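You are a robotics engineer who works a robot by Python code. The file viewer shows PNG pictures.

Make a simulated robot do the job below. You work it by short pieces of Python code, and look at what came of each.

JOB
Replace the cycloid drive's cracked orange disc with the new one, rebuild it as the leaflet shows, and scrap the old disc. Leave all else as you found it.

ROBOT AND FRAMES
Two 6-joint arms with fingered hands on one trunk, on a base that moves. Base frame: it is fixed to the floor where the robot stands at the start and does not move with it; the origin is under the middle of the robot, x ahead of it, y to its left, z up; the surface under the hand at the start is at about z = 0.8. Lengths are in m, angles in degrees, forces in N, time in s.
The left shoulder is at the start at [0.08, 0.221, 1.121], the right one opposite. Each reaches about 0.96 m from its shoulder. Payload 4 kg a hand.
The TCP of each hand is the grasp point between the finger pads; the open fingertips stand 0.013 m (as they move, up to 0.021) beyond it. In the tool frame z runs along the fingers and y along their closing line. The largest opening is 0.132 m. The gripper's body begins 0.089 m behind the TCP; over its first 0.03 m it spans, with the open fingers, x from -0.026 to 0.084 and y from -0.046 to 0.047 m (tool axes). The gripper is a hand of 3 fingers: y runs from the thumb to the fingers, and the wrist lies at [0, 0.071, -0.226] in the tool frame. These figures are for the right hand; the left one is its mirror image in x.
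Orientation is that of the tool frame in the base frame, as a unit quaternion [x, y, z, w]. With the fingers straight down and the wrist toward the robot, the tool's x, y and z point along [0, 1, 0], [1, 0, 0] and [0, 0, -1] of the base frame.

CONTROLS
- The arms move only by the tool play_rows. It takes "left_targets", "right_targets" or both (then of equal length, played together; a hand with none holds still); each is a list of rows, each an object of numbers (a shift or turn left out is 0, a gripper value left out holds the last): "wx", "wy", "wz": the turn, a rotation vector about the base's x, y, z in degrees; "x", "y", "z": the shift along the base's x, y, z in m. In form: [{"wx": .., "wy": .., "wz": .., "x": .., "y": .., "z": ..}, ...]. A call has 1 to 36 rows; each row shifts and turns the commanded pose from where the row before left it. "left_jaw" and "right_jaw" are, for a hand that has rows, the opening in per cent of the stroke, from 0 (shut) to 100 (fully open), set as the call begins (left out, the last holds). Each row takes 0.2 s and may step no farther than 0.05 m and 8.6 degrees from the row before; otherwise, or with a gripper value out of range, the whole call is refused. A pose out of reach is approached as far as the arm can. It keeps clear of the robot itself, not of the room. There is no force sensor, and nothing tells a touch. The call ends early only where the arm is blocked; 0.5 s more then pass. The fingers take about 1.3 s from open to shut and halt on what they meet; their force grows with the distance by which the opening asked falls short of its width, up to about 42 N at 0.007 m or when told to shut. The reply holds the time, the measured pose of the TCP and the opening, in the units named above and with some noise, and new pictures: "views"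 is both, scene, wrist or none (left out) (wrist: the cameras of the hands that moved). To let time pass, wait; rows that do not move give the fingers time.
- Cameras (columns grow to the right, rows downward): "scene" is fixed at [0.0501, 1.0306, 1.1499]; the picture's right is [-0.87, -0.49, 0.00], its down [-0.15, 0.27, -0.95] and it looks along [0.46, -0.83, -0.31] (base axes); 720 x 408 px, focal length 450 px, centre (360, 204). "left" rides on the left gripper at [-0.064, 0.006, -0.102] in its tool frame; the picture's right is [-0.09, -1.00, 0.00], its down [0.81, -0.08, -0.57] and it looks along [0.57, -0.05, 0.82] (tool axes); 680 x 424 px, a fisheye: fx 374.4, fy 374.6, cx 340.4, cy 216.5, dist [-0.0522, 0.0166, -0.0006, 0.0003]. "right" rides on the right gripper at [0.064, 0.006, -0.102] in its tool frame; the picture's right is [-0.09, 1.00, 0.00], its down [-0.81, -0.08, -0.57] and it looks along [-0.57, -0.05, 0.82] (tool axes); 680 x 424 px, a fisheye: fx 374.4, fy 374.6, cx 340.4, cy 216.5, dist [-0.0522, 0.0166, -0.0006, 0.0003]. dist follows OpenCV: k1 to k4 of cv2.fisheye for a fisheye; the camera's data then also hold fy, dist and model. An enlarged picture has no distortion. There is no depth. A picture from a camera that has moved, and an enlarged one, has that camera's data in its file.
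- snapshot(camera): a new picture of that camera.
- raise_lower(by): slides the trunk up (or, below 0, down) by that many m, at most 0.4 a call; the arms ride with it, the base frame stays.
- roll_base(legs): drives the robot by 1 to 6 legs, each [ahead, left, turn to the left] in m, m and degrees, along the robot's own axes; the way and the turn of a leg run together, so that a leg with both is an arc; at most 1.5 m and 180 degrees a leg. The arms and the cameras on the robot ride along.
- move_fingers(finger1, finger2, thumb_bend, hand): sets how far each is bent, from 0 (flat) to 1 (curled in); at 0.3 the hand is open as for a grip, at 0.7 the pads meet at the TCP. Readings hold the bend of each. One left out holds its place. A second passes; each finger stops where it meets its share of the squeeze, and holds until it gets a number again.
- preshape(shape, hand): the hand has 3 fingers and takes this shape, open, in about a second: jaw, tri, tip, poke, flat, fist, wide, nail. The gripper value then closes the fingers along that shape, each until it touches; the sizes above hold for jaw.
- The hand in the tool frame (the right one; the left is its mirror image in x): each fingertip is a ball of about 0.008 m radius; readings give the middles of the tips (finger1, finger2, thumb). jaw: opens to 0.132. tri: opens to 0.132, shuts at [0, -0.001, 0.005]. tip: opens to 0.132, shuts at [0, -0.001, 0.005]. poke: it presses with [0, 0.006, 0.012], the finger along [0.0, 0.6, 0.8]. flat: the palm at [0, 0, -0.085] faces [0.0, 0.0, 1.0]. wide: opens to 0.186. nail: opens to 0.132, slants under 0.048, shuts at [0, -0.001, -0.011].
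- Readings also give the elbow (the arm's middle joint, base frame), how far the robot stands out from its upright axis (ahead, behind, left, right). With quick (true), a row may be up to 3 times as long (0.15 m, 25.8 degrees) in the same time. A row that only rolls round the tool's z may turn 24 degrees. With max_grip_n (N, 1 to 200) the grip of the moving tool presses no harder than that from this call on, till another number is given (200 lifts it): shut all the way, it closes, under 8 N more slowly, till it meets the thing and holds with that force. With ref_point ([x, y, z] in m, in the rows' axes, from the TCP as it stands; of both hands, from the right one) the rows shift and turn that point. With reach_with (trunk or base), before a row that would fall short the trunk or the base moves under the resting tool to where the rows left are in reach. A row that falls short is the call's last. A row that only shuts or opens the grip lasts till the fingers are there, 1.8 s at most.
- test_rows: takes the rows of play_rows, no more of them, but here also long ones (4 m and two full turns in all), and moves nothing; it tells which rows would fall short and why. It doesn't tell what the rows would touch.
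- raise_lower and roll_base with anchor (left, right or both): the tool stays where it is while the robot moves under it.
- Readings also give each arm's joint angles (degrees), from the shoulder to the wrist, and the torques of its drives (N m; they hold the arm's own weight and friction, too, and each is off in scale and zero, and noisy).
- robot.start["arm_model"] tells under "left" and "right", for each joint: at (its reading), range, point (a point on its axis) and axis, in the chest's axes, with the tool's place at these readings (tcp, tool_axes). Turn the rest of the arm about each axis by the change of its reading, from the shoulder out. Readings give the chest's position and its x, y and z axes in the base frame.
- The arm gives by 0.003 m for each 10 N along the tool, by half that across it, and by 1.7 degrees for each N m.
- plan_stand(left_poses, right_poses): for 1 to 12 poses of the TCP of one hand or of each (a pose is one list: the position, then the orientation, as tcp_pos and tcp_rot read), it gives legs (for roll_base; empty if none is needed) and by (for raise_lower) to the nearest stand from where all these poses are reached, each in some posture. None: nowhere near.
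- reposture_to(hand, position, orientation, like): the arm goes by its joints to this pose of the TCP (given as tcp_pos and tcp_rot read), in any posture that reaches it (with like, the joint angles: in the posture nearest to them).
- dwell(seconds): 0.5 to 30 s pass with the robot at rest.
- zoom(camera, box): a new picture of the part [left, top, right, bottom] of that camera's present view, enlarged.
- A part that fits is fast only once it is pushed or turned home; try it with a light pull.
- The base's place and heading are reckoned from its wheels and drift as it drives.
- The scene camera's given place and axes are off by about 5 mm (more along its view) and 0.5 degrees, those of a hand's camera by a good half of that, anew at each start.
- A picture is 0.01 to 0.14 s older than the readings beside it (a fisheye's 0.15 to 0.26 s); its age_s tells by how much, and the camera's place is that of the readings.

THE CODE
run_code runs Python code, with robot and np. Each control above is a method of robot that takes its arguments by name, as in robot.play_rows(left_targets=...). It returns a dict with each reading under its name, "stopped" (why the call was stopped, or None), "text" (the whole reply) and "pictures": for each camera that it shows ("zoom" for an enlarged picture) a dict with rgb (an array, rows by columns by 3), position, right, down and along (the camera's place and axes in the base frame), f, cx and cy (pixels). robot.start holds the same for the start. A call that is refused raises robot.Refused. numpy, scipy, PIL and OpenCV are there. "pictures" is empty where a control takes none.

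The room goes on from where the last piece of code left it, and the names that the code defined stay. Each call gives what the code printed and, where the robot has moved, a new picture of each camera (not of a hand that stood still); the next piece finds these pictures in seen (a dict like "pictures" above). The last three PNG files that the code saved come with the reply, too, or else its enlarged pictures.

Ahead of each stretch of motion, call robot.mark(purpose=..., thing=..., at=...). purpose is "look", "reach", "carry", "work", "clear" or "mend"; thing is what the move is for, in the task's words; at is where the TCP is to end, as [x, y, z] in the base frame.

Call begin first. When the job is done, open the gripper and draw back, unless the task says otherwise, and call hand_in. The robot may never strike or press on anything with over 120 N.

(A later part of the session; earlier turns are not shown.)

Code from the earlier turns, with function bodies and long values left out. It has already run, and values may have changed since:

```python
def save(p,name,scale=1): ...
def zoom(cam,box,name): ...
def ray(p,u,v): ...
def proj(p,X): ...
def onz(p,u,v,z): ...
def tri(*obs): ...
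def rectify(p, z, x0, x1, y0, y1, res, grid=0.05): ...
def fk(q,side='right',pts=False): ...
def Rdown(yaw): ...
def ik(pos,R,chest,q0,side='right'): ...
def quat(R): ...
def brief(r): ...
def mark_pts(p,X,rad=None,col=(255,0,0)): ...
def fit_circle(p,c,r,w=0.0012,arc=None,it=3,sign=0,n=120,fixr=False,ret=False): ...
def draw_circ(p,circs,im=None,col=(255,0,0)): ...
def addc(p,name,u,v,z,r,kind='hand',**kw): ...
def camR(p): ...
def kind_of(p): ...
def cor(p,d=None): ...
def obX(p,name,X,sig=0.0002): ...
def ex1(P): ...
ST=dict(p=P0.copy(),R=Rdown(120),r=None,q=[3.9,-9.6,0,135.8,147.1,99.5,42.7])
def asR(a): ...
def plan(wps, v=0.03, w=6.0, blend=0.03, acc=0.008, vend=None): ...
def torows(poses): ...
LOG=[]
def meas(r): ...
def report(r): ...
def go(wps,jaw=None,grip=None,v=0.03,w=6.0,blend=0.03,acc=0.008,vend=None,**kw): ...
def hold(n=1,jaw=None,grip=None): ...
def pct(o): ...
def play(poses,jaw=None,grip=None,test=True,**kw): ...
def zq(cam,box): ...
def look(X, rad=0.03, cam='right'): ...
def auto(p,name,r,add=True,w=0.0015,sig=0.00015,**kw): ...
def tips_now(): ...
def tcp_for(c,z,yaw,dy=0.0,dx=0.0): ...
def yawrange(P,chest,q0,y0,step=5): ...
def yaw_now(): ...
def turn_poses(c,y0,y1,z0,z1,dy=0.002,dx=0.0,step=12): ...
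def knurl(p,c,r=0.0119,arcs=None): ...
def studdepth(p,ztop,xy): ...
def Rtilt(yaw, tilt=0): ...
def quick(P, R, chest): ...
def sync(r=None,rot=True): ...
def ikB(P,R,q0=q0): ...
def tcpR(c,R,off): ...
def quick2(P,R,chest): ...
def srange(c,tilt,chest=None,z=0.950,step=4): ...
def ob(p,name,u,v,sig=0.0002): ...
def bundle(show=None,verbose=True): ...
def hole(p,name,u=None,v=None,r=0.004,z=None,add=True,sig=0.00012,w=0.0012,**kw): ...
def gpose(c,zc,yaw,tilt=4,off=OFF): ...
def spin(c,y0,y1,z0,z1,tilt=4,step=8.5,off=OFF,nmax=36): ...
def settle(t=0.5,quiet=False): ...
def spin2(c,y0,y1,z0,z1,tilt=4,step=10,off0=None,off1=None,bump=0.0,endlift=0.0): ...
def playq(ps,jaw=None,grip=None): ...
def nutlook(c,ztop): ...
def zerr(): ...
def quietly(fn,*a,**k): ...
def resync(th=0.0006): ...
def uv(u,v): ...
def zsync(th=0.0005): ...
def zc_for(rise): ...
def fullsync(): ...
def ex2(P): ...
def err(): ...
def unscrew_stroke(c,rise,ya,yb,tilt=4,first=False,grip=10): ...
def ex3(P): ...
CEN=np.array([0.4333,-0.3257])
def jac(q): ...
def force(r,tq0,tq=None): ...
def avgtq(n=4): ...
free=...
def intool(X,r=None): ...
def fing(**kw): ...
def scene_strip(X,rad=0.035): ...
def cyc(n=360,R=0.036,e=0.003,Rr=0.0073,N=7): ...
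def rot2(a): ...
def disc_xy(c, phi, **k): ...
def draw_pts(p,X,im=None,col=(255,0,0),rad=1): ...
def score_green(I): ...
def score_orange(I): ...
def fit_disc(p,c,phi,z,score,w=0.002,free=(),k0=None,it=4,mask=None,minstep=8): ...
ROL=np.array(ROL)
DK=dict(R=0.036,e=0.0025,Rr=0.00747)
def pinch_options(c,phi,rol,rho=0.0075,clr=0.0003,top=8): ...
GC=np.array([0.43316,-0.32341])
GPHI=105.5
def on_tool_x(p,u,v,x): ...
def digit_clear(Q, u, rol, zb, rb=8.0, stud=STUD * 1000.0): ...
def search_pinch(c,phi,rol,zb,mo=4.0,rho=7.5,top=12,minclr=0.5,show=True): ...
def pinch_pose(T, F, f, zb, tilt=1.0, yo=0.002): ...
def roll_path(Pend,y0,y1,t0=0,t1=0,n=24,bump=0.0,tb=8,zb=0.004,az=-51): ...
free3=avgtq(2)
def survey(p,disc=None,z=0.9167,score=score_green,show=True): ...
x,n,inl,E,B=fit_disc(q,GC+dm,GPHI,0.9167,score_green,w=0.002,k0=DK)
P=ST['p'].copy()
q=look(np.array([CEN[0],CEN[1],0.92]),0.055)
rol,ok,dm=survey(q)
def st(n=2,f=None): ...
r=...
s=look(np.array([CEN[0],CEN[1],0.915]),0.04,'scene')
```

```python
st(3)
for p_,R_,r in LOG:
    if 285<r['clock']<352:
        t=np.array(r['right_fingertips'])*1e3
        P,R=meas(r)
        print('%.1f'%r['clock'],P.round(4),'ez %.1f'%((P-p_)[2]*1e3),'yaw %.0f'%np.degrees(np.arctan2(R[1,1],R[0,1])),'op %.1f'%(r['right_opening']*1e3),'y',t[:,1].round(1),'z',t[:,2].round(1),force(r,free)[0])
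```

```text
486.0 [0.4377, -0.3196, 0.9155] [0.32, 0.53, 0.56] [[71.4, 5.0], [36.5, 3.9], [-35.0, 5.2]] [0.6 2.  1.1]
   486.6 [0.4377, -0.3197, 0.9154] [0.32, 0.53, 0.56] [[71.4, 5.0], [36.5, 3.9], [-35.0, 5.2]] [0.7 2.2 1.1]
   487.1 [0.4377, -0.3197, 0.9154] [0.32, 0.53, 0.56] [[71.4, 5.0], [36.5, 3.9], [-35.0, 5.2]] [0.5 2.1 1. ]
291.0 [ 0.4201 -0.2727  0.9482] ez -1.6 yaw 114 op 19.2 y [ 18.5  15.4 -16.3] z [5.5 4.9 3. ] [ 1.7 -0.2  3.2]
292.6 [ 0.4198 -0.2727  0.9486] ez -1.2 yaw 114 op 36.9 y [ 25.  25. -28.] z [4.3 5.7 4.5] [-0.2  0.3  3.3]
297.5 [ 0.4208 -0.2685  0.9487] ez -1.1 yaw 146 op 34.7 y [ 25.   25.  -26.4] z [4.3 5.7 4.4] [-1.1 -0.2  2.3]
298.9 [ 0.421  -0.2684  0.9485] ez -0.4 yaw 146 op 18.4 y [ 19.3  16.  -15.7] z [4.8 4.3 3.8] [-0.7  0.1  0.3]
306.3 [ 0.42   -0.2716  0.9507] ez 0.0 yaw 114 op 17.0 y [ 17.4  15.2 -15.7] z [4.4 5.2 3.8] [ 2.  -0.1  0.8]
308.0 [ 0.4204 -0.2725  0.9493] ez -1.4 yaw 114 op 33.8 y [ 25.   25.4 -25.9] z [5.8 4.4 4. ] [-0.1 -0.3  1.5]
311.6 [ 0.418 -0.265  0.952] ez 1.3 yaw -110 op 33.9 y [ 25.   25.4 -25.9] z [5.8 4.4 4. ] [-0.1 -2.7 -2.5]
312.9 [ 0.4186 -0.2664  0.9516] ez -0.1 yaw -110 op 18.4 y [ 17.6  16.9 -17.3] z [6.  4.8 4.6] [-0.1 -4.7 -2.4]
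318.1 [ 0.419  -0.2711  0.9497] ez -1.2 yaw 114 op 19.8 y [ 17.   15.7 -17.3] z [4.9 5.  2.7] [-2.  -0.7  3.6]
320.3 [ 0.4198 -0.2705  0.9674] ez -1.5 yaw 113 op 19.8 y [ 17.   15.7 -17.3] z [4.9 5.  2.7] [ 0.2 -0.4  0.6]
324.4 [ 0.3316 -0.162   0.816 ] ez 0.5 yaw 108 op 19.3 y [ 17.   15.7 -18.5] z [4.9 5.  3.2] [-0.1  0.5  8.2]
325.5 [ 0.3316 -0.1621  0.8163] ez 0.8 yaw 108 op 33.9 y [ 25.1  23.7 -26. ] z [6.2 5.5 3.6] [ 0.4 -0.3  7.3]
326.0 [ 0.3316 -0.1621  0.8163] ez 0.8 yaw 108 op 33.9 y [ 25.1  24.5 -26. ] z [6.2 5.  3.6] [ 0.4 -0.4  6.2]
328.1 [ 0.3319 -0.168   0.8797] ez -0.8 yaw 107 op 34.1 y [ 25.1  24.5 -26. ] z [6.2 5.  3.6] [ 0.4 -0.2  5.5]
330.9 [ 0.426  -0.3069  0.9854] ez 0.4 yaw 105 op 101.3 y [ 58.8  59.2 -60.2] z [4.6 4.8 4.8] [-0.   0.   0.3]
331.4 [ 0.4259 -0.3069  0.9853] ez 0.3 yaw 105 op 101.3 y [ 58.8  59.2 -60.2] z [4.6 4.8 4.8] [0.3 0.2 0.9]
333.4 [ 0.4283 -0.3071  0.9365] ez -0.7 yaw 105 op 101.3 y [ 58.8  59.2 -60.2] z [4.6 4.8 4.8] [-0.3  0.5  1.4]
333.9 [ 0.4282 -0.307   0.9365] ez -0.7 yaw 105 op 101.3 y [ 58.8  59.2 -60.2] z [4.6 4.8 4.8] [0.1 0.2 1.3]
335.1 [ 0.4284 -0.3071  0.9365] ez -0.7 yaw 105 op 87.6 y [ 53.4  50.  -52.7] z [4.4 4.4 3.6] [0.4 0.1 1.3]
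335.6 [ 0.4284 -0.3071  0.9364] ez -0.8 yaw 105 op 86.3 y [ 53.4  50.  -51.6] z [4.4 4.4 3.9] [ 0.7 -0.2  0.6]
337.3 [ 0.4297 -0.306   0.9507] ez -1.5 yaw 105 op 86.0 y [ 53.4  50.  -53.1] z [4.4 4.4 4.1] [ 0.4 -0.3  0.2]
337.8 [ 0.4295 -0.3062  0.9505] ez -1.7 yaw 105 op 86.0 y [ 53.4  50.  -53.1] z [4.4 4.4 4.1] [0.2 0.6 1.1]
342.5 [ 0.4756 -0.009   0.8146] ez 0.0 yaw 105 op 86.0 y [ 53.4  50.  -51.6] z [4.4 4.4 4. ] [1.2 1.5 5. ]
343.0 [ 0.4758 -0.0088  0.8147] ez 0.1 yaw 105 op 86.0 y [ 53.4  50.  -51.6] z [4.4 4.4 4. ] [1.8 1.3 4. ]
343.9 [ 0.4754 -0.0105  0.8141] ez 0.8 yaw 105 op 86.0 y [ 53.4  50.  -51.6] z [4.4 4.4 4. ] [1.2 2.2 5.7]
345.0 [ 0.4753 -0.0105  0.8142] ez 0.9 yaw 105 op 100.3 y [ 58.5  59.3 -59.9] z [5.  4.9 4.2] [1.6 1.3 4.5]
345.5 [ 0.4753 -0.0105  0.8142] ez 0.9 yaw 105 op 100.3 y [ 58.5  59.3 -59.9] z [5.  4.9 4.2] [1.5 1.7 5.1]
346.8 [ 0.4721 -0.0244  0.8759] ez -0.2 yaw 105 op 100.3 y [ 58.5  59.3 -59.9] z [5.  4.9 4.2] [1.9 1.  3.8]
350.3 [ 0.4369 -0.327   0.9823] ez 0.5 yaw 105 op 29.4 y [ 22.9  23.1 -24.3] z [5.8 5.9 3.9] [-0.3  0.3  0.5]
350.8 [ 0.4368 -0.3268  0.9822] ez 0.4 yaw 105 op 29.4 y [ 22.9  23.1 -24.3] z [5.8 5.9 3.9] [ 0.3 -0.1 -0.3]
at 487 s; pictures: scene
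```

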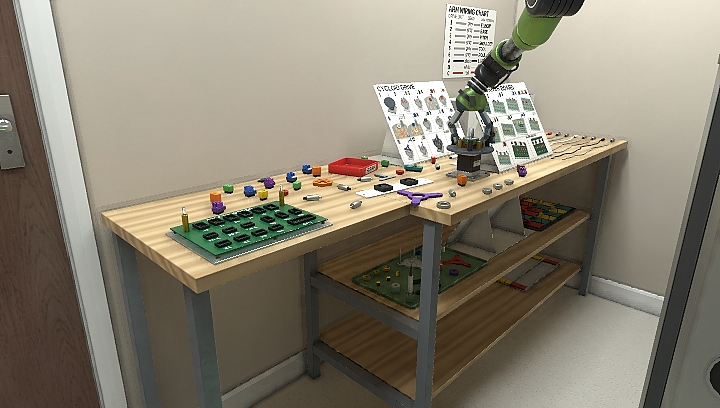

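```python
q=look(np.array([CEN[0],CEN[1],0.917]),0.05); rol,ok,dm=survey(q)
x,n,inl,E,B=fit_disc(q,GC+dm,108,0.9165,score_green,w=0.002,k0=DK); print(x,n,inl)
Cn=rol[:,:2].mean(0); gc=x[:2]/1e3; print('ecc',((gc-Cn)*1e3).round(1),np.degrees(np.arctan2(*(gc-Cn)[::-1])))
P,R=meas(ST['r']); T=tips_now()
B,Nn=disc_xy(gc,x[2],n=1440,**DK)
for nm,t in (('f2',T[1]),('th',T[2]+R@[0,0.002,0])):
    d=np.linalg.norm(B-t[:2],axis=1); i=d.argmin(); print(nm,((t[:2]-Cn)*1e3).round(1),'z',t[2].round(4),'dist to disc %.1f normal %.0f'%(d[i]*1e3,np.degrees(np.arctan2(*Nn[i][::-1]))),'rollers',(np.sort(np.linalg.norm(rol[:,:2]-t[:2],axis=1))[:2]*1e3-7).round(1))
og=search_pinch(gc,x[2],rol[:,:3],912.0,mo=3,top=20,minclr=0.2)
o=pinch_options(gc,x[2],rol[:,:3])
```

```text
roller shifts [(0.6, 0.2), (0.9, 0.3), (0.3, -0.3), (-0.3, -0.2), (0.4, -0.0), (-0.1, 0.4), (0.3, 0.4)] mean [0.31 0.11]
[ 433.925  -324.0083  107.825 ] 254 0.6220472440944882
ecc [0.4 1.8] 76.0863947069427
f2 [-34.3   4.9] z 0.9123 dist to disc 7.3 normal 149 rollers [ 5.5 12.2]
th [35.  17.6] z 0.9095 dist to disc 7.3 normal 33 rollers [ 8.1 12.2]
thumb  -28 finger1  177 yaw  154 dev  5 off -10.3 clr roller 0.6 stud 1.1 spare on com side True wait +18.0 (21.0) [ 32.5 -18.3] [-36.1   1.5]
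thumb  177 finger1  -28 yaw  -26 dev  5 off  10.3 clr roller 0.6 stud 1.1 spare on com side False wait +8.0 (25.5) [-36.1   1.5] [ 32.5 -18.3]
thumb  127 finger1  -79 yaw  -74 dev 10 off  10.0 clr roller 0.5 stud 3.4 spare on com side False wait +12.0 (26.5) [-24.2  30.9] [  6.1 -33.2]
thumb  -79 finger1  127 yaw  106 dev 10 off -10.0 clr roller 0.5 stud 3.4 spare on com side True wait +38.0 (1.5) [  6.1 -33.2] [-24.2  30.9]
thumb  127 finger2  -79 yaw  -57 dev 11 off   9.6 clr roller 0.2 stud 6.1 spare on com side True wait +20.0 (19.2) [-22.7  31.7] [  5.9 -33.4]
thumb  -79 finger2  127 yaw  123 dev 11 off  -9.6 clr roller 0.2 stud 6.1 spare on com side False wait +8.0 (31.0) [  5.9 -33.4] [-22.7  31.7]
thumb  127 finger2  -28 yaw  -32 dev 22 off  -3.7 clr roller 1.0 stud 2.6 spare on com side False wait +34.0 (5.1) [-23.8  31.1] [ 32.7 -17.9]
thumb  -28 finger2  127 yaw  148 dev 22 off   3.7 clr roller 1.0 stud 2.6 spare on com side True wait +14.0 (24.4) [ 32.7 -17.9] [-23.8  31.1]
thumb  127 finger1  -28 yaw  -50 dev 22 off  -3.7 clr roller 1.0 stud 5.1 spare on com side True wait +16.0 (22.5) [-23.8  31.1] [ 32.7 -17.9]
thumb  -28 finger1  127 yaw  130 dev 22 off   3.7 clr roller 1.0 stud 5.1 spare on com side False wait +32.0 (7.8) [ 32.7 -17.9] [-23.8  31.1]
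thumb  177 finger1   23 yaw    1 dev 32 off  -3.5 clr roller 1.1 stud 16.0 spare on com side True wait +36.0 (3.5) [-36.1   1.5] [36.8 14.4]
thumb   23 finger1  177 yaw -179 dev 32 off   3.5 clr roller 1.1 stud 16.0 spare on com side False wait +10.0 (28.4) [36.8 14.4] [-36.1   1.5]
thumb   23 finger2  177 yaw -161 dev 32 off   3.5 clr roller 0.9 stud 18.7 spare on com side True wait +30.0 (7.8) [36.8 14.4] [-36.1   1.5]
thumb  177 finger2   23 yaw   19 dev 32 off  -3.5 clr roller 0.9 stud 18.7 spare on com side False wait +8.0 (31.9) [-36.1   1.5] [36.8 14.4]
gap 0 at -131: ball R 32.0..32.6, normal rel -21..-11, max clr 1.2
gap 1 at 177: ball R 35.6..36.5, normal rel -21..-13, max clr 1.6
gap 2 at 127: ball R 38.7..39.3, normal rel -15..-2, max clr 2.3
gap 3 at 75: ball R 40.0..40.4, normal rel -12..6, max clr 3.0
gap 4 at 23: ball R 39.4..39.5, normal rel -6..10, max clr 2.8
gap 5 at -28: ball R 36.9..37.4, normal rel 5..15, max clr 1.7
gap 6 at -79: ball R 33.4..34.0, normal rel 21..25, max clr 1.1
dev 2 gaps 177 -28 [-36.5   0.2] [ 33.  -16.8] clr 0.4 1.0  com off 10.3  line -13
dev 3 gaps -131 23 [-21.6 -23.6] [35.  17.9] clr 0.3 0.4  com off 7.1  line 36
dev 9 gaps 127 -79 [-24.2  30.9] [  5.6 -33.6] clr 1.1 0.4  com off 10.2  line -67
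dev 16 gaps 177 -79 [-35.5   2.8] [  6.9 -32.7] clr 0.3 0.4  com off 20.4  line -40
dev 18 gaps 127 -28 [-25.   30.4] [ 32.2 -19.1] clr 0.3 0.3  com off -2.9  line -41
dev 22 gaps -131 -28 [-21.1 -24.4] [ 33.1 -16.2] clr 1.2 0.4  com off 19.8  line 9
dev 25 gaps -131 75 [-21.6 -23.6] [12.9 37.9] clr 0.3 0.4  com off -5.1  line 63
dev 28 gaps 177 23 [-36.5   0.2] [37.2 13.3] clr 0.4 0.5  com off -2.9  line 12
at 487 s; pictures: 851_zoom.png
```

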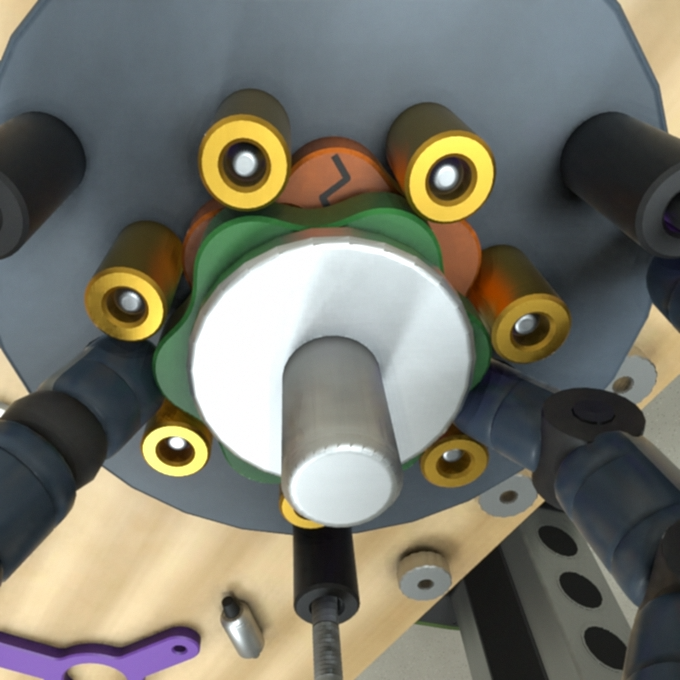

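```python
ROL2=rol[:,:3].copy()-np.r_[dm,0]; GC=gc-dm; GPHI=x[2]; C0=ROL2[:,:2].mean(0)
r=fing(finger2=0.49,thumb_bend=0.49)
TG=C0+[0.0330,-0.0174]; FG=C0+[-0.0361,0.0014]
Pg,Rg,psi,hs=pinch_pose(TG,FG,1,0.9108,tilt=0.0,yo=0.001); psi-=360; print(Pg,psi,hs)
robot.mark(purpose='mend',thing='green disc with the flange on it',at=[float(v) for v in Pg.round(4)])
P=ST['p'].copy()
r=go([((P[0],P[1],0.944),None),((Pg[0],Pg[1],0.946),Rtilt(-185,0.5)),((Pg[0],Pg[1],0.944),Rg),((Pg[0],Pg[1],0.935),Rg)],v=0.012,w=8,acc=0.005,vend=0.003,blend=0.006,grip=18)
r=fing(finger1=0.505,finger2=0.36,thumb_bend=0.50)
free4=avgtq(2); brief(ST['r'])
def contacts(p,z=0.9165,score=score_green,c=None,phi=None,names=('f1','f2','th')):
    rol,ok,dm=survey(p)
    x,n,inl,E,B=fit_disc(p,(GC if c is None else c)+dm,GPHI if phi is None else phi,z,score,w=0.002,k0=DK)
    rr=np.where(ok[:,None],rol[:,:2],ROL[:,:2]+dm); Cn=ROL[:,:2].mean(0)+dm; gc=x[:2]/1e3
    print('disc',x.round(2),n,round(inl,2),'ecc',((gc-Cn)*1e3).round(1),'%.0f'%np.degrees(np.arctan2(*(gc-Cn)[::-1])))
    P,R=meas(ST['r']); T=tips_now(); T[2]+=R@[0,0.002,0]
    B,Nn=disc_xy(gc,x[2],n=1440,**DK)
    for nm,t in zip(('f1','f2','th'),T):
        if nm not in names: continue
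        d=np.linalg.norm(B-t[:2],axis=1); i=d.argmin(); dr=np.linalg.norm(rr-t[:2],axis=1); k=np.argsort(dr)[:2]
        print(' ',nm,((t[:2]-Cn)*1e3).round(1),'z',t[2].round(4),'to disc %.1f normal %.0f'%(d[i]*1e3,np.degrees(np.arctan2(*Nn[i][::-1]))),'rollers',k,(dr[k]*1e3-7).round(1))
    return x,dm
q=look(np.array([CEN[0],CEN[1],0.92]),0.055); x,dm=contacts(q)
P,R=meas(ST['r']); T=tips_now(); T[2]+=R@[0,0.002,0]
im=mark_pts(q,T,0.008); im=draw_circ(q,[([t[0],t[1],0.9172],0.008) for t in T],im,(0,255,255)); save(im,'a.png',1.5)
print('target-meas',((Pg+np.r_[dm,0]-P)*1e3).round(1))
```

```text
t 487.9 stop None pos [ 0.4361 -0.3214  0.9153] err mm [-0.1  0.5 -1.1] rot err [ 0.24  0.11 -0.21] open 0.1 bend [0.32, 0.48, 0.5] 
   q [57.4, 33.0, 0.0, 37.7, 41.8, -67.5, 87.0] tq [-0.28, 15.87, 1.66, 7.41, 0.44, 0.12, 0.11] chz 1.5856 
   tips [[0.0119, 0.0714, 0.005], [-0.0124, 0.043, 0.0049], [-0.0004, -0.043, 0.0048]]
[ 0.4351 -0.3289  0.9158] -204.8666047331051 0.0352996104794373
t 490.8 stop None pos [ 0.4352 -0.3286  0.9353] err mm [0.1 0.3 0.3] rot err [ 0.29  0.19 -0.04] open 0.1007 bend [0.32, 0.49, 0.49] 
   q [54.8, 22.0, 0.0, 59.0, 25.8, -48.2, 138.1] tq [0.05, 14.25, 1.24, 8.07, 0.35, 0.56, 0.04] chz 1.5856 
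   tips [[0.0119, 0.0714, 0.005], [-0.0119, 0.0427, 0.0057], [-0.0009, -0.0444, 0.0038]]
t 492.2 stop None pos [ 0.4351 -0.3286  0.9353] err mm [0.  0.3 0.3] rot err [ 0.29  0.19 -0.04] open 0.0759 bend [0.46, 0.36, 0.5] 
   q [54.8, 22.0, 0.0, 59.0, 25.8, -48.3, 138.1] tq [0.19, 14.08, 1.66, 8.17, 0.31, 0.58, 0.04] chz 1.5856 
   tips [[0.0118, 0.0479, 0.0066], [-0.0113, 0.0633, 0.0053], [-0.0001, -0.0422, 0.0044]]
t 493.2 stopped None pos [0.4351, -0.3286, 0.9353] yaw 155.1 z [-0.003  0.005 -1.   ] open 0.0691 bend [0.5, 0.36, 0.5] 
   q [54.8, 22.0, 0.0, 59.0, 25.8, -48.2, 138.1] tq [-0.25, 14.07, 1.5, 7.91, 0.27, 0.58, 0.07] chest [0.0028, 0.3375, 1.5856] 
   tips [[0.0116, 0.0411, 0.0054], [-0.0113, 0.0633, 0.0053], [-0.0001, -0.0422, 0.0044]]
roller shifts [(-0.3, -0.8), (-0.2, -0.6), (-0.4, -1.0), (-0.9, -0.8), (-0.1, -0.8), (-0.7, -0.7), (-0.5, -0.7)] mean [-0.43 -0.76]
disc [ 433.28 -324.84  108.84] 284 0.95 ecc [0.5 1.8] 73
  f1 [-39.8   4.9] z 0.9301 to disc 12.6 normal 155 rollers [1 0] [ 7.4 13.4]
  f2 [-50.3  35. ] z 0.9304 to disc 30.0 normal 151 rollers [1 2] [18.6 36.6]
  th [ 38.8 -18.8] z 0.9307 to disc 13.4 normal -17 rollers [4 5] [10.4 13.3]
target-meas [ -0.5  -1.  -19.5]
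at 493 s; pictures: scene, right, a.png
```

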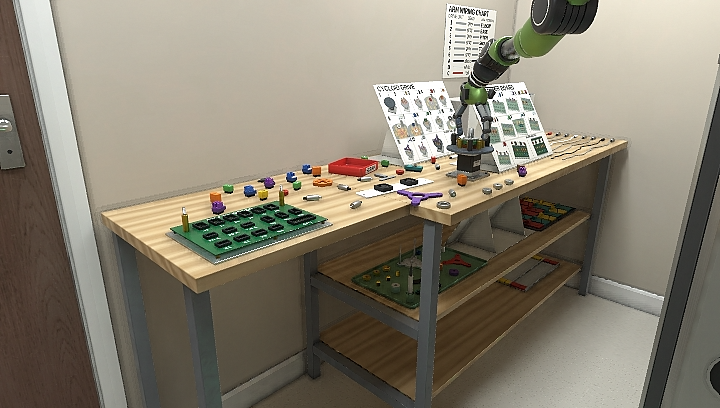

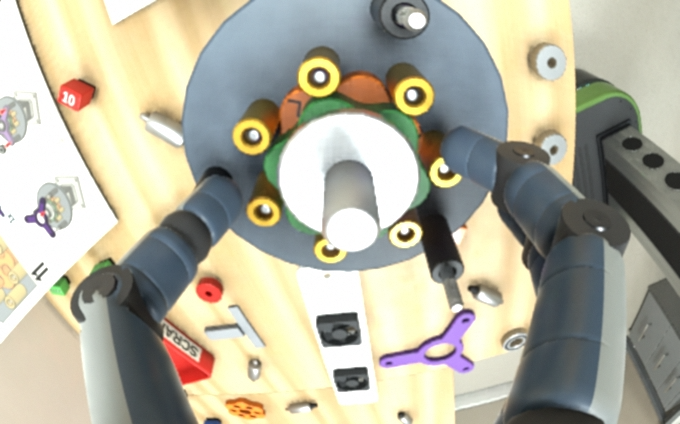

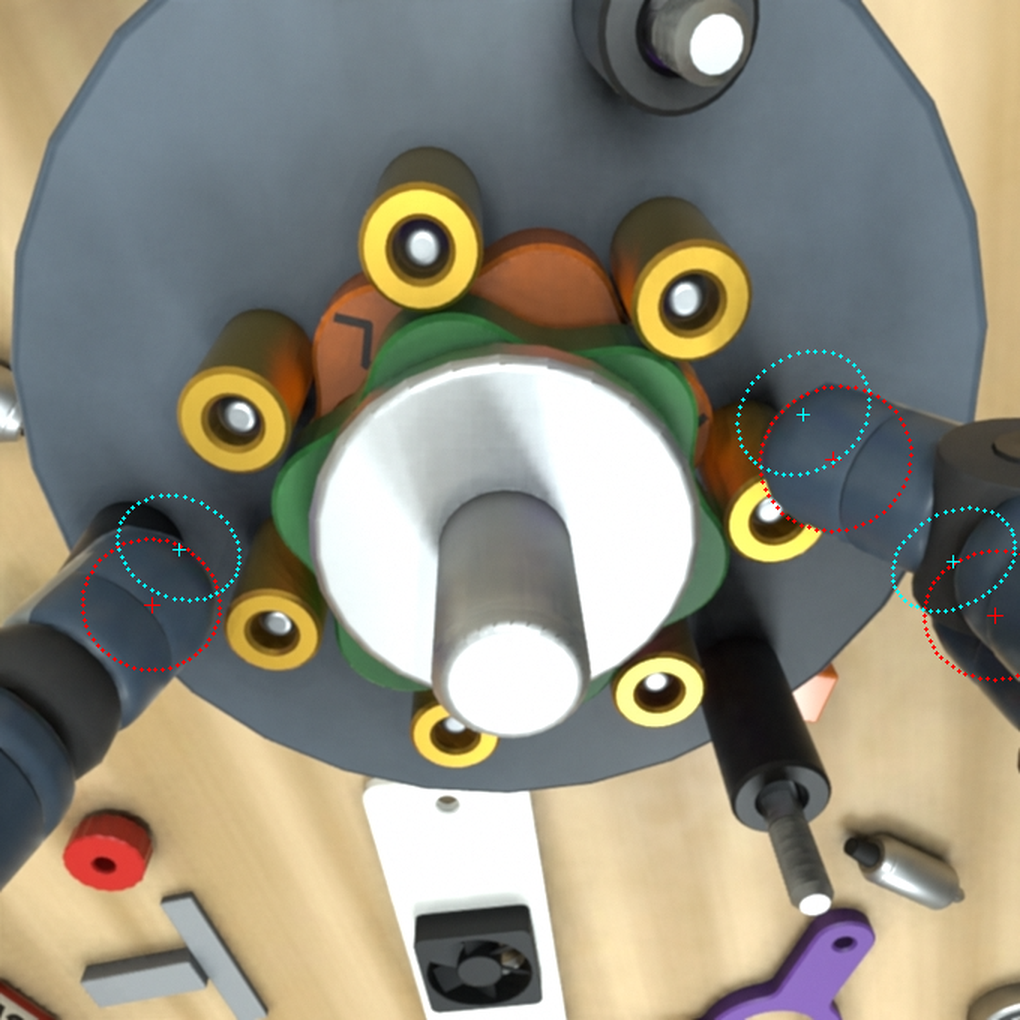

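```python
tgt=ST['p']+(Pg+np.r_[dm,0]-meas(ST['r'])[0])+[-0.0008,0.0002,0]
r=go([((tgt[0],tgt[1],0.929),None),((tgt[0],tgt[1],0.9235),None)],v=0.004,acc=0.003,vend=0.002,blend=0.003)
settle(quiet=True); print(force(ST['r'],free4)[0])
q=look(np.array([CEN[0],CEN[1],0.918]),0.055); x,dm=contacts(q)
P,R=meas(ST['r']); print('target-meas',((Pg+np.r_[dm,0]-P)*1e3).round(1),'tool',(R.T@(Pg+np.r_[dm,0]-P)*1e3).round(1))
save(q,'a.png',1.5)
s=look(np.array([CEN[0],CEN[1],0.915]),0.04,'scene'); save(s,'c.png',1.5)
```

```text
t 494.5 stop None pos [ 0.4333 -0.3294  0.9217] err mm [-0.5  0.3 -1.8] rot err [ 0.29  0.19 -0.04] open 0.0691 bend [0.5, 0.36, 0.5] 
   q [55.0, 22.7, 0.0, 55.9, 26.9, -46.2, 136.4] tq [0.48, 14.6, 1.77, 7.37, 0.35, 0.64, -0.03] chz 1.5856 
   tips [[0.0116, 0.0411, 0.0054], [-0.0113, 0.0633, 0.0053], [-0.0001, -0.0422, 0.0044]]
[ 0.4 -0.2 -0.4]
roller shifts [(0.4, -0.2), (0.6, -0.2), (0.3, -0.7), (-0.4, -0.4), (0.3, -0.3), (-0.2, -0.1), (0.1, 0.0)] mean [ 0.15 -0.27]
disc [ 433.97 -324.26  108.74] 272 0.58 ecc [0.6 1.9] 71
  f1 [-42.6   3.8] z 0.9168 to disc 14.8 normal 160 rollers [1 0] [10.  13.4]
  f2 [-53.1  33.9] z 0.9171 to disc 32.0 normal 154 rollers [1 2] [20.1 39.5]
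  th [ 36.1 -19.9] z 0.9174 to disc 11.1 normal -22 rollers [5 4] [10.4 11.3]
target-meas [ 2.3  0.1 -6.2] tool [-1.  -2.1  6.2]
at 495 s; pictures: scene, right, a.png, c.png
```

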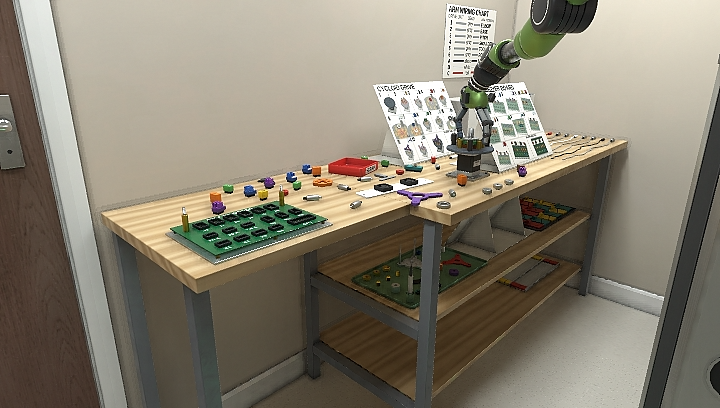

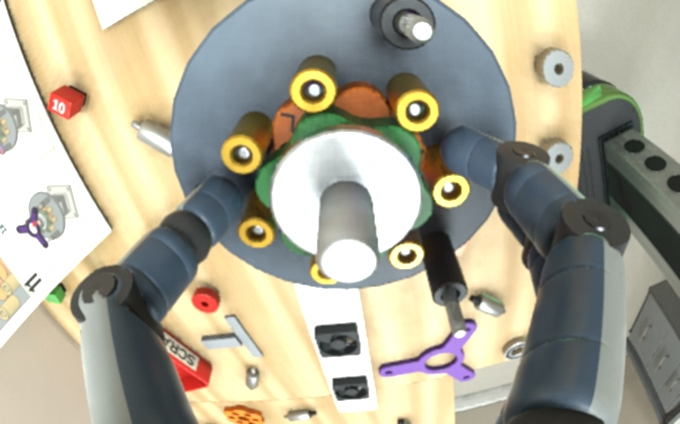

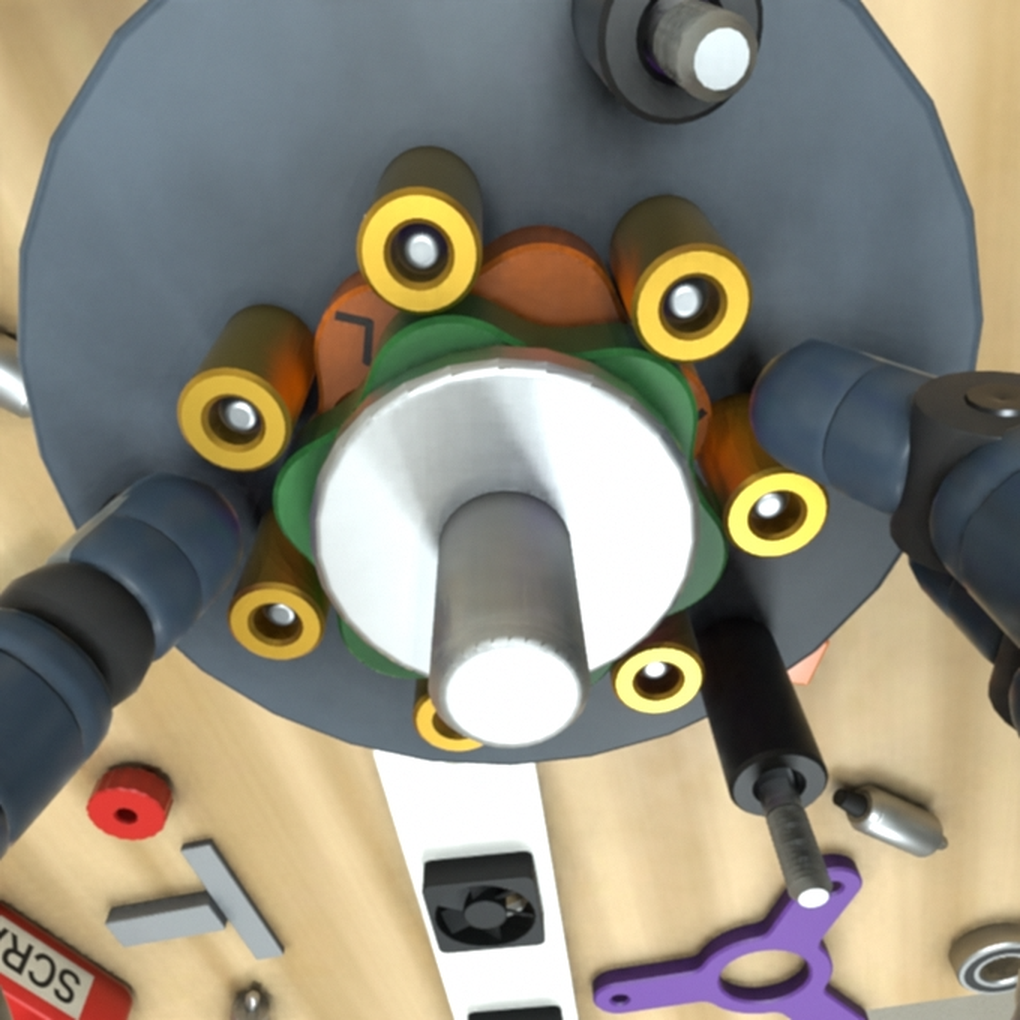

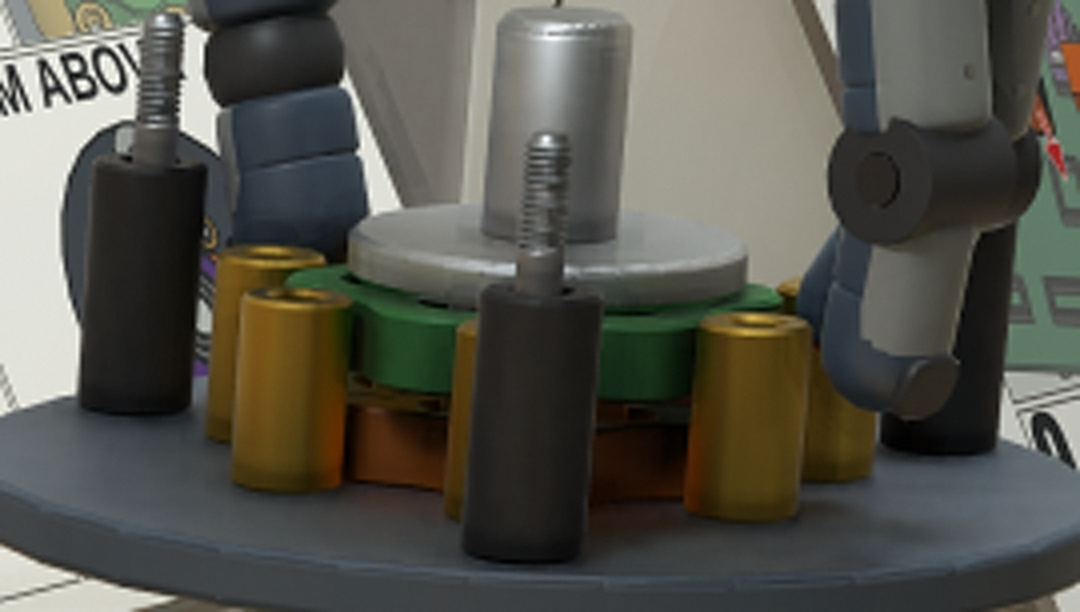

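```python
r=go([(ST['p']+[0.0011,0.0,-0.0060],None)],v=0.003,acc=0.002,vend=0.0015)
settle(quiet=True); print(force(ST['r'],free4)[0])
q=look(np.array([CEN[0],CEN[1],0.918]),0.055); x,dm=contacts(q,names=('f1','th'))
P,R=meas(ST['r']); print('target-meas',((Pg+np.r_[dm,0]-P)*1e3).round(1),'tool',(R.T@(Pg+np.r_[dm,0]-P)*1e3).round(1))
free5=avgtq(2)
```

```text
t 496.3 stop None pos [ 0.4343 -0.3297  0.917 ] err mm [-0.6 -0.  -0.5] rot err [ 0.29  0.18 -0.2 ] open 0.0691 bend [0.5, 0.36, 0.49] 
   q [54.9, 23.0, 0.0, 54.4, 27.3, -45.1, 136.0] tq [-0.78, 14.54, 1.11, 7.78, 0.52, 0.56, 0.13] chz 1.5856 
   tips [[0.0116, 0.0411, 0.0054], [-0.0113, 0.0633, 0.0053], [0.0001, -0.0419, 0.0033]]
[-1.6 -1.1  1.5]
roller shifts [(-0.5, -0.2), (-0.3, -0.2), (-0.5, -0.6), (-1.2, -0.5), (-0.4, -0.5), (-1.0, -0.2), (-0.7, -0.1)] mean [-0.66 -0.35]
disc [ 433.15 -324.4   108.7 ] 268 0.74 ecc [0.6 1.8] 71
  f1 [-41.6   4.5] z 0.9125 to disc 14.1 normal 158 rollers [1 0] [ 8.8 13.6]
  th [ 37.8 -19.1] z 0.913 to disc 12.4 normal -19 rollers [4 5] [10.5 12.3]
target-meas [ 1.3 -0.7 -2. ] tool [ 0.1 -1.5  2. ]
at 498 s; pictures: scene, right, 873_zoom.png
```

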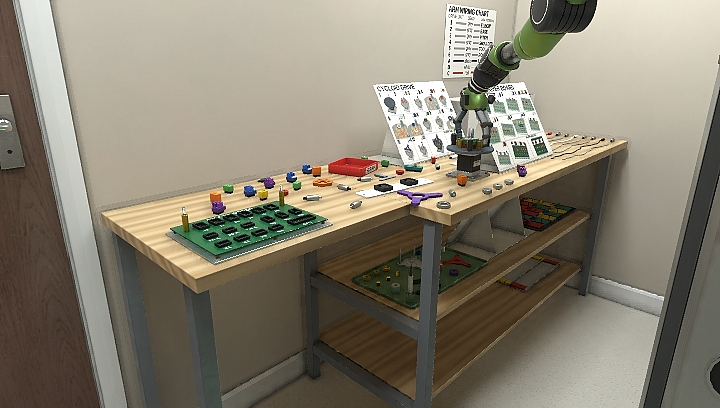

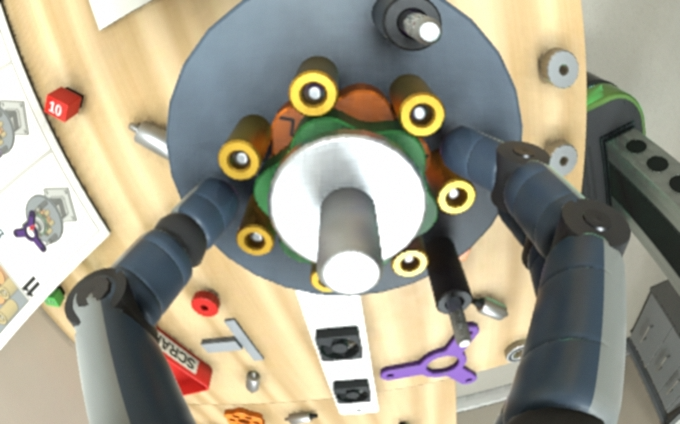

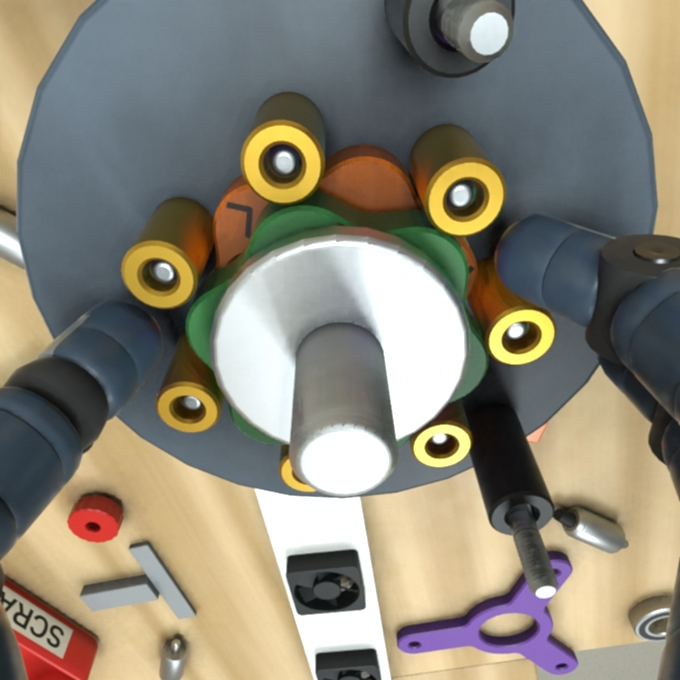

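```python
r=play([(ST['p']+[0.0,-0.0006,-0.0010],ST['R'])],test=False)
r=fing(finger1=0.60,thumb_bend=0.60)
st(3,free4)
q=look(np.array([CEN[0],CEN[1],0.918]),0.055); x,dm=contacts(q,names=('f1','th'))
save(q,'a.png',1.5)
s=look(np.array([CEN[0],CEN[1],0.915]),0.04,'scene'); save(s,'c.png',1.5)
```

```text
t 498.6 stop None pos [ 0.4345 -0.3304  0.9151] err mm [-0.4 -0.1 -1.4] rot err [ 0.23  0.28 -0.04] open 0.0713 bend [0.5, 0.36, 0.48] 
   q [55.0, 23.4, 0.0, 53.7, 27.5, -44.8, 135.6] tq [-0.91, 14.76, 1.57, 7.79, 0.66, 0.61, 0.15] chz 1.5851 
   tips [[0.0116, 0.0411, 0.0054], [-0.0113, 0.0633, 0.0053], [-0.0001, -0.045, 0.0008]]
t 500.9 stop None pos [ 0.4343 -0.3292  0.9162] err mm [-0.6  1.1 -0.3] rot err [ 0.17  0.38 -0.04] open 0.0473 bend [0.57, 0.36, 0.57] 
   q [54.8, 23.5, 0.0, 53.5, 27.3, -44.7, 135.7] tq [0.29, 12.17, 1.46, 5.61, -0.06, 0.47, -0.07] chz 1.5846 
   tips [[0.013, 0.029, 0.0045], [-0.0113, 0.0633, 0.0053], [-0.0004, -0.0322, 0.0049]]
   501.4 [0.4344, -0.3291, 0.9166] [0.57, 0.36, 0.57] [[28.8, 5.4], [63.3, 5.3], [-32.2, 4.9]] [0.4 0.8 5.9]
   501.9 [0.434, -0.329, 0.9158] [0.58, 0.36, 0.57] [[28.4, 5.0], [63.3, 5.3], [-32.2, 4.9]] [-0.9  1.   4.3]
   502.5 [0.4344, -0.3291, 0.9162] [0.57, 0.36, 0.57] [[29.1, 6.6], [63.3, 5.3], [-32.2, 4.9]] [-0.8  1.4  6.1]
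roller shifts [(0.8, -0.5), (0.7, -0.7), (0.1, -1.3), None, (-0.2, -0.1), (-0.5, -0.2), (0.1, -0.0)] mean [ 0.17 -0.46]
disc [ 434.51 -324.57  112.83] 216 0.77 ecc [1.2 1.8] 57
  f1 [-30.7  -1.9] z 0.9099 to disc 3.1 normal 161 rollers [0 1] [ 5.8 11.6]
  th [ 28.6 -15.1] z 0.911 to disc 1.4 normal -22 rollers [4 5] [8.7 8.9]
at 505 s; pictures: scene, right, a.png, c.png
```

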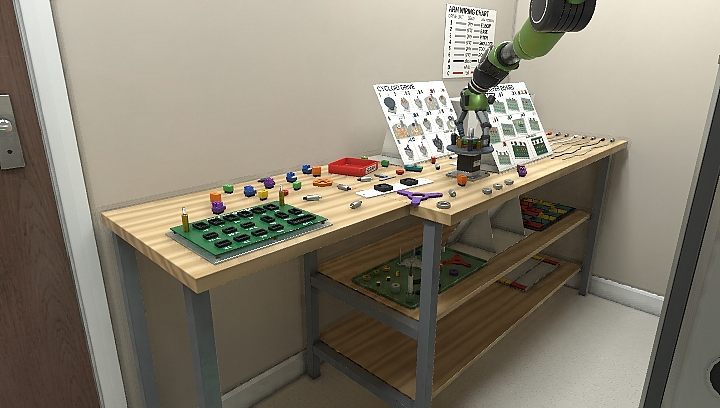

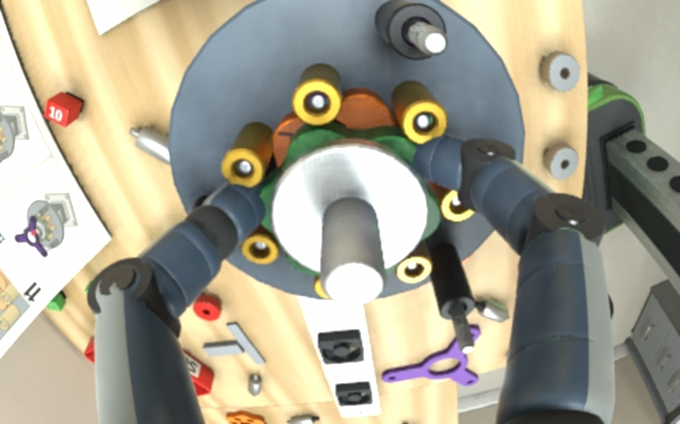

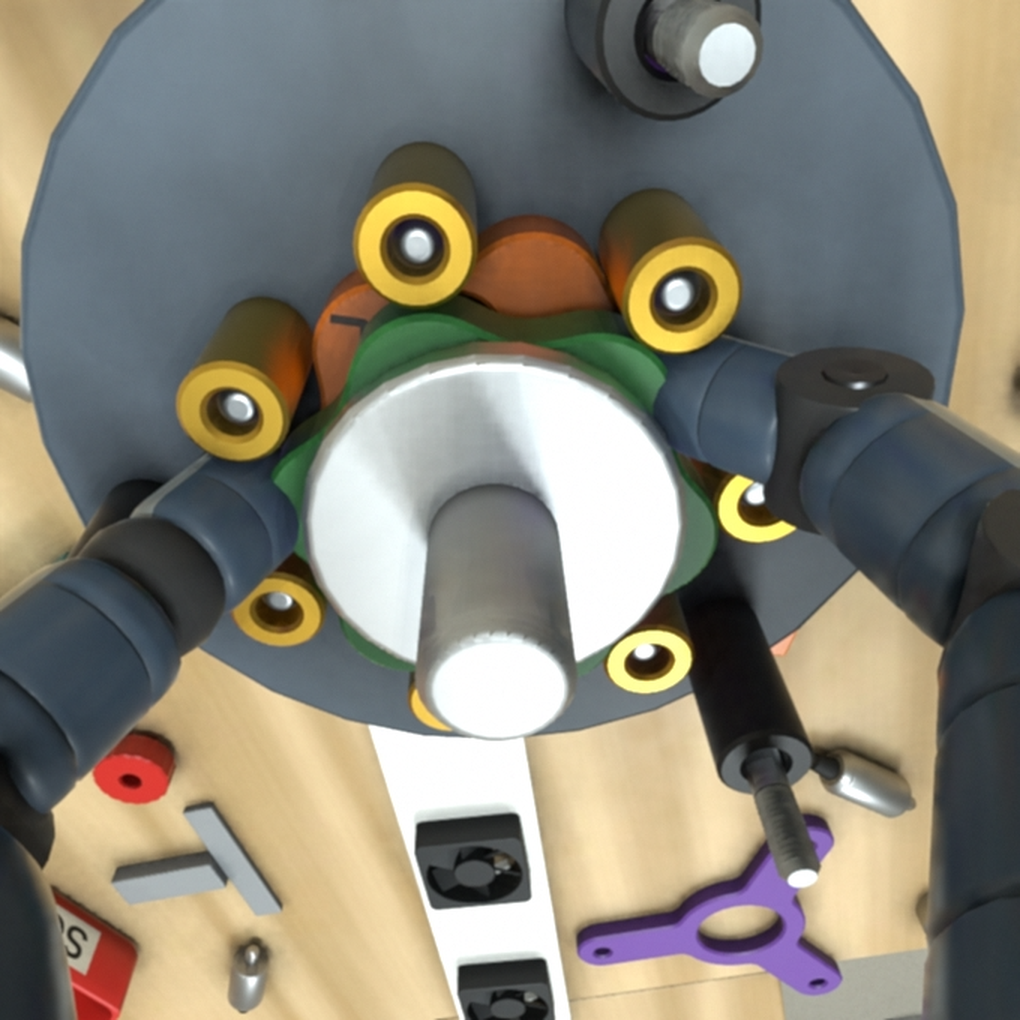

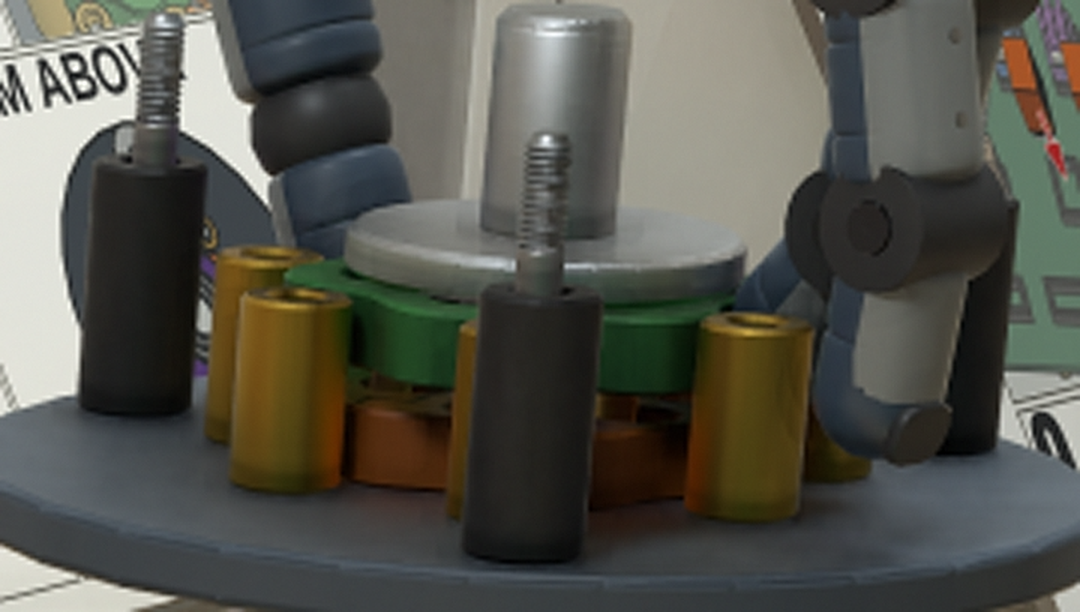

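```python
robot.mark(purpose='carry',thing='green disc with the flange on it',at=[0.467,-0.155,0.816])
P=ST['p'].copy()
r=go([(P+[-0.0003,0.0006,0.008],None)],v=0.003,acc=0.002); print(force(r,free4)[0])
s=look(np.array([CEN[0],CEN[1],0.92]),0.04,'scene')
st(1,free4)
s2=look(np.array([CEN[0],CEN[1],0.92]),0.04,'scene')
q=look(np.array([CEN[0],CEN[1],0.922]),0.055)
save(q,'a.png',1.5); save(np.vstack([s['rgb'],s2['rgb']]),'c.png',1.4)
```

```text
t 505.9 stop None pos [ 0.4331 -0.3305  0.9199] err mm [-1.5 -0.8 -4.6] rot err [ 0.32  0.34 -0.3 ] open 0.0464 bend [0.57, 0.36, 0.58] 
   q [54.9, 22.9, 0.0, 55.2, 26.8, -45.7, 136.6] tq [-1.25, 14.46, 1.81, 9.23, 0.92, -0.06, 0.29] chz 1.5847 
   tips [[0.0126, 0.0291, 0.0066], [-0.0113, 0.0633, 0.0053], [-0.0004, -0.0322, 0.0049]]
[ 0.6 -4.1 -5.9]
   506.4 [0.4329, -0.3305, 0.9198] [0.57, 0.36, 0.58] [[28.1, 5.7], [63.3, 5.3], [-32.2, 4.9]] [ 0.5 -2.8 -4.8]
at 506 s; pictures: scene, a.png, c.png
```

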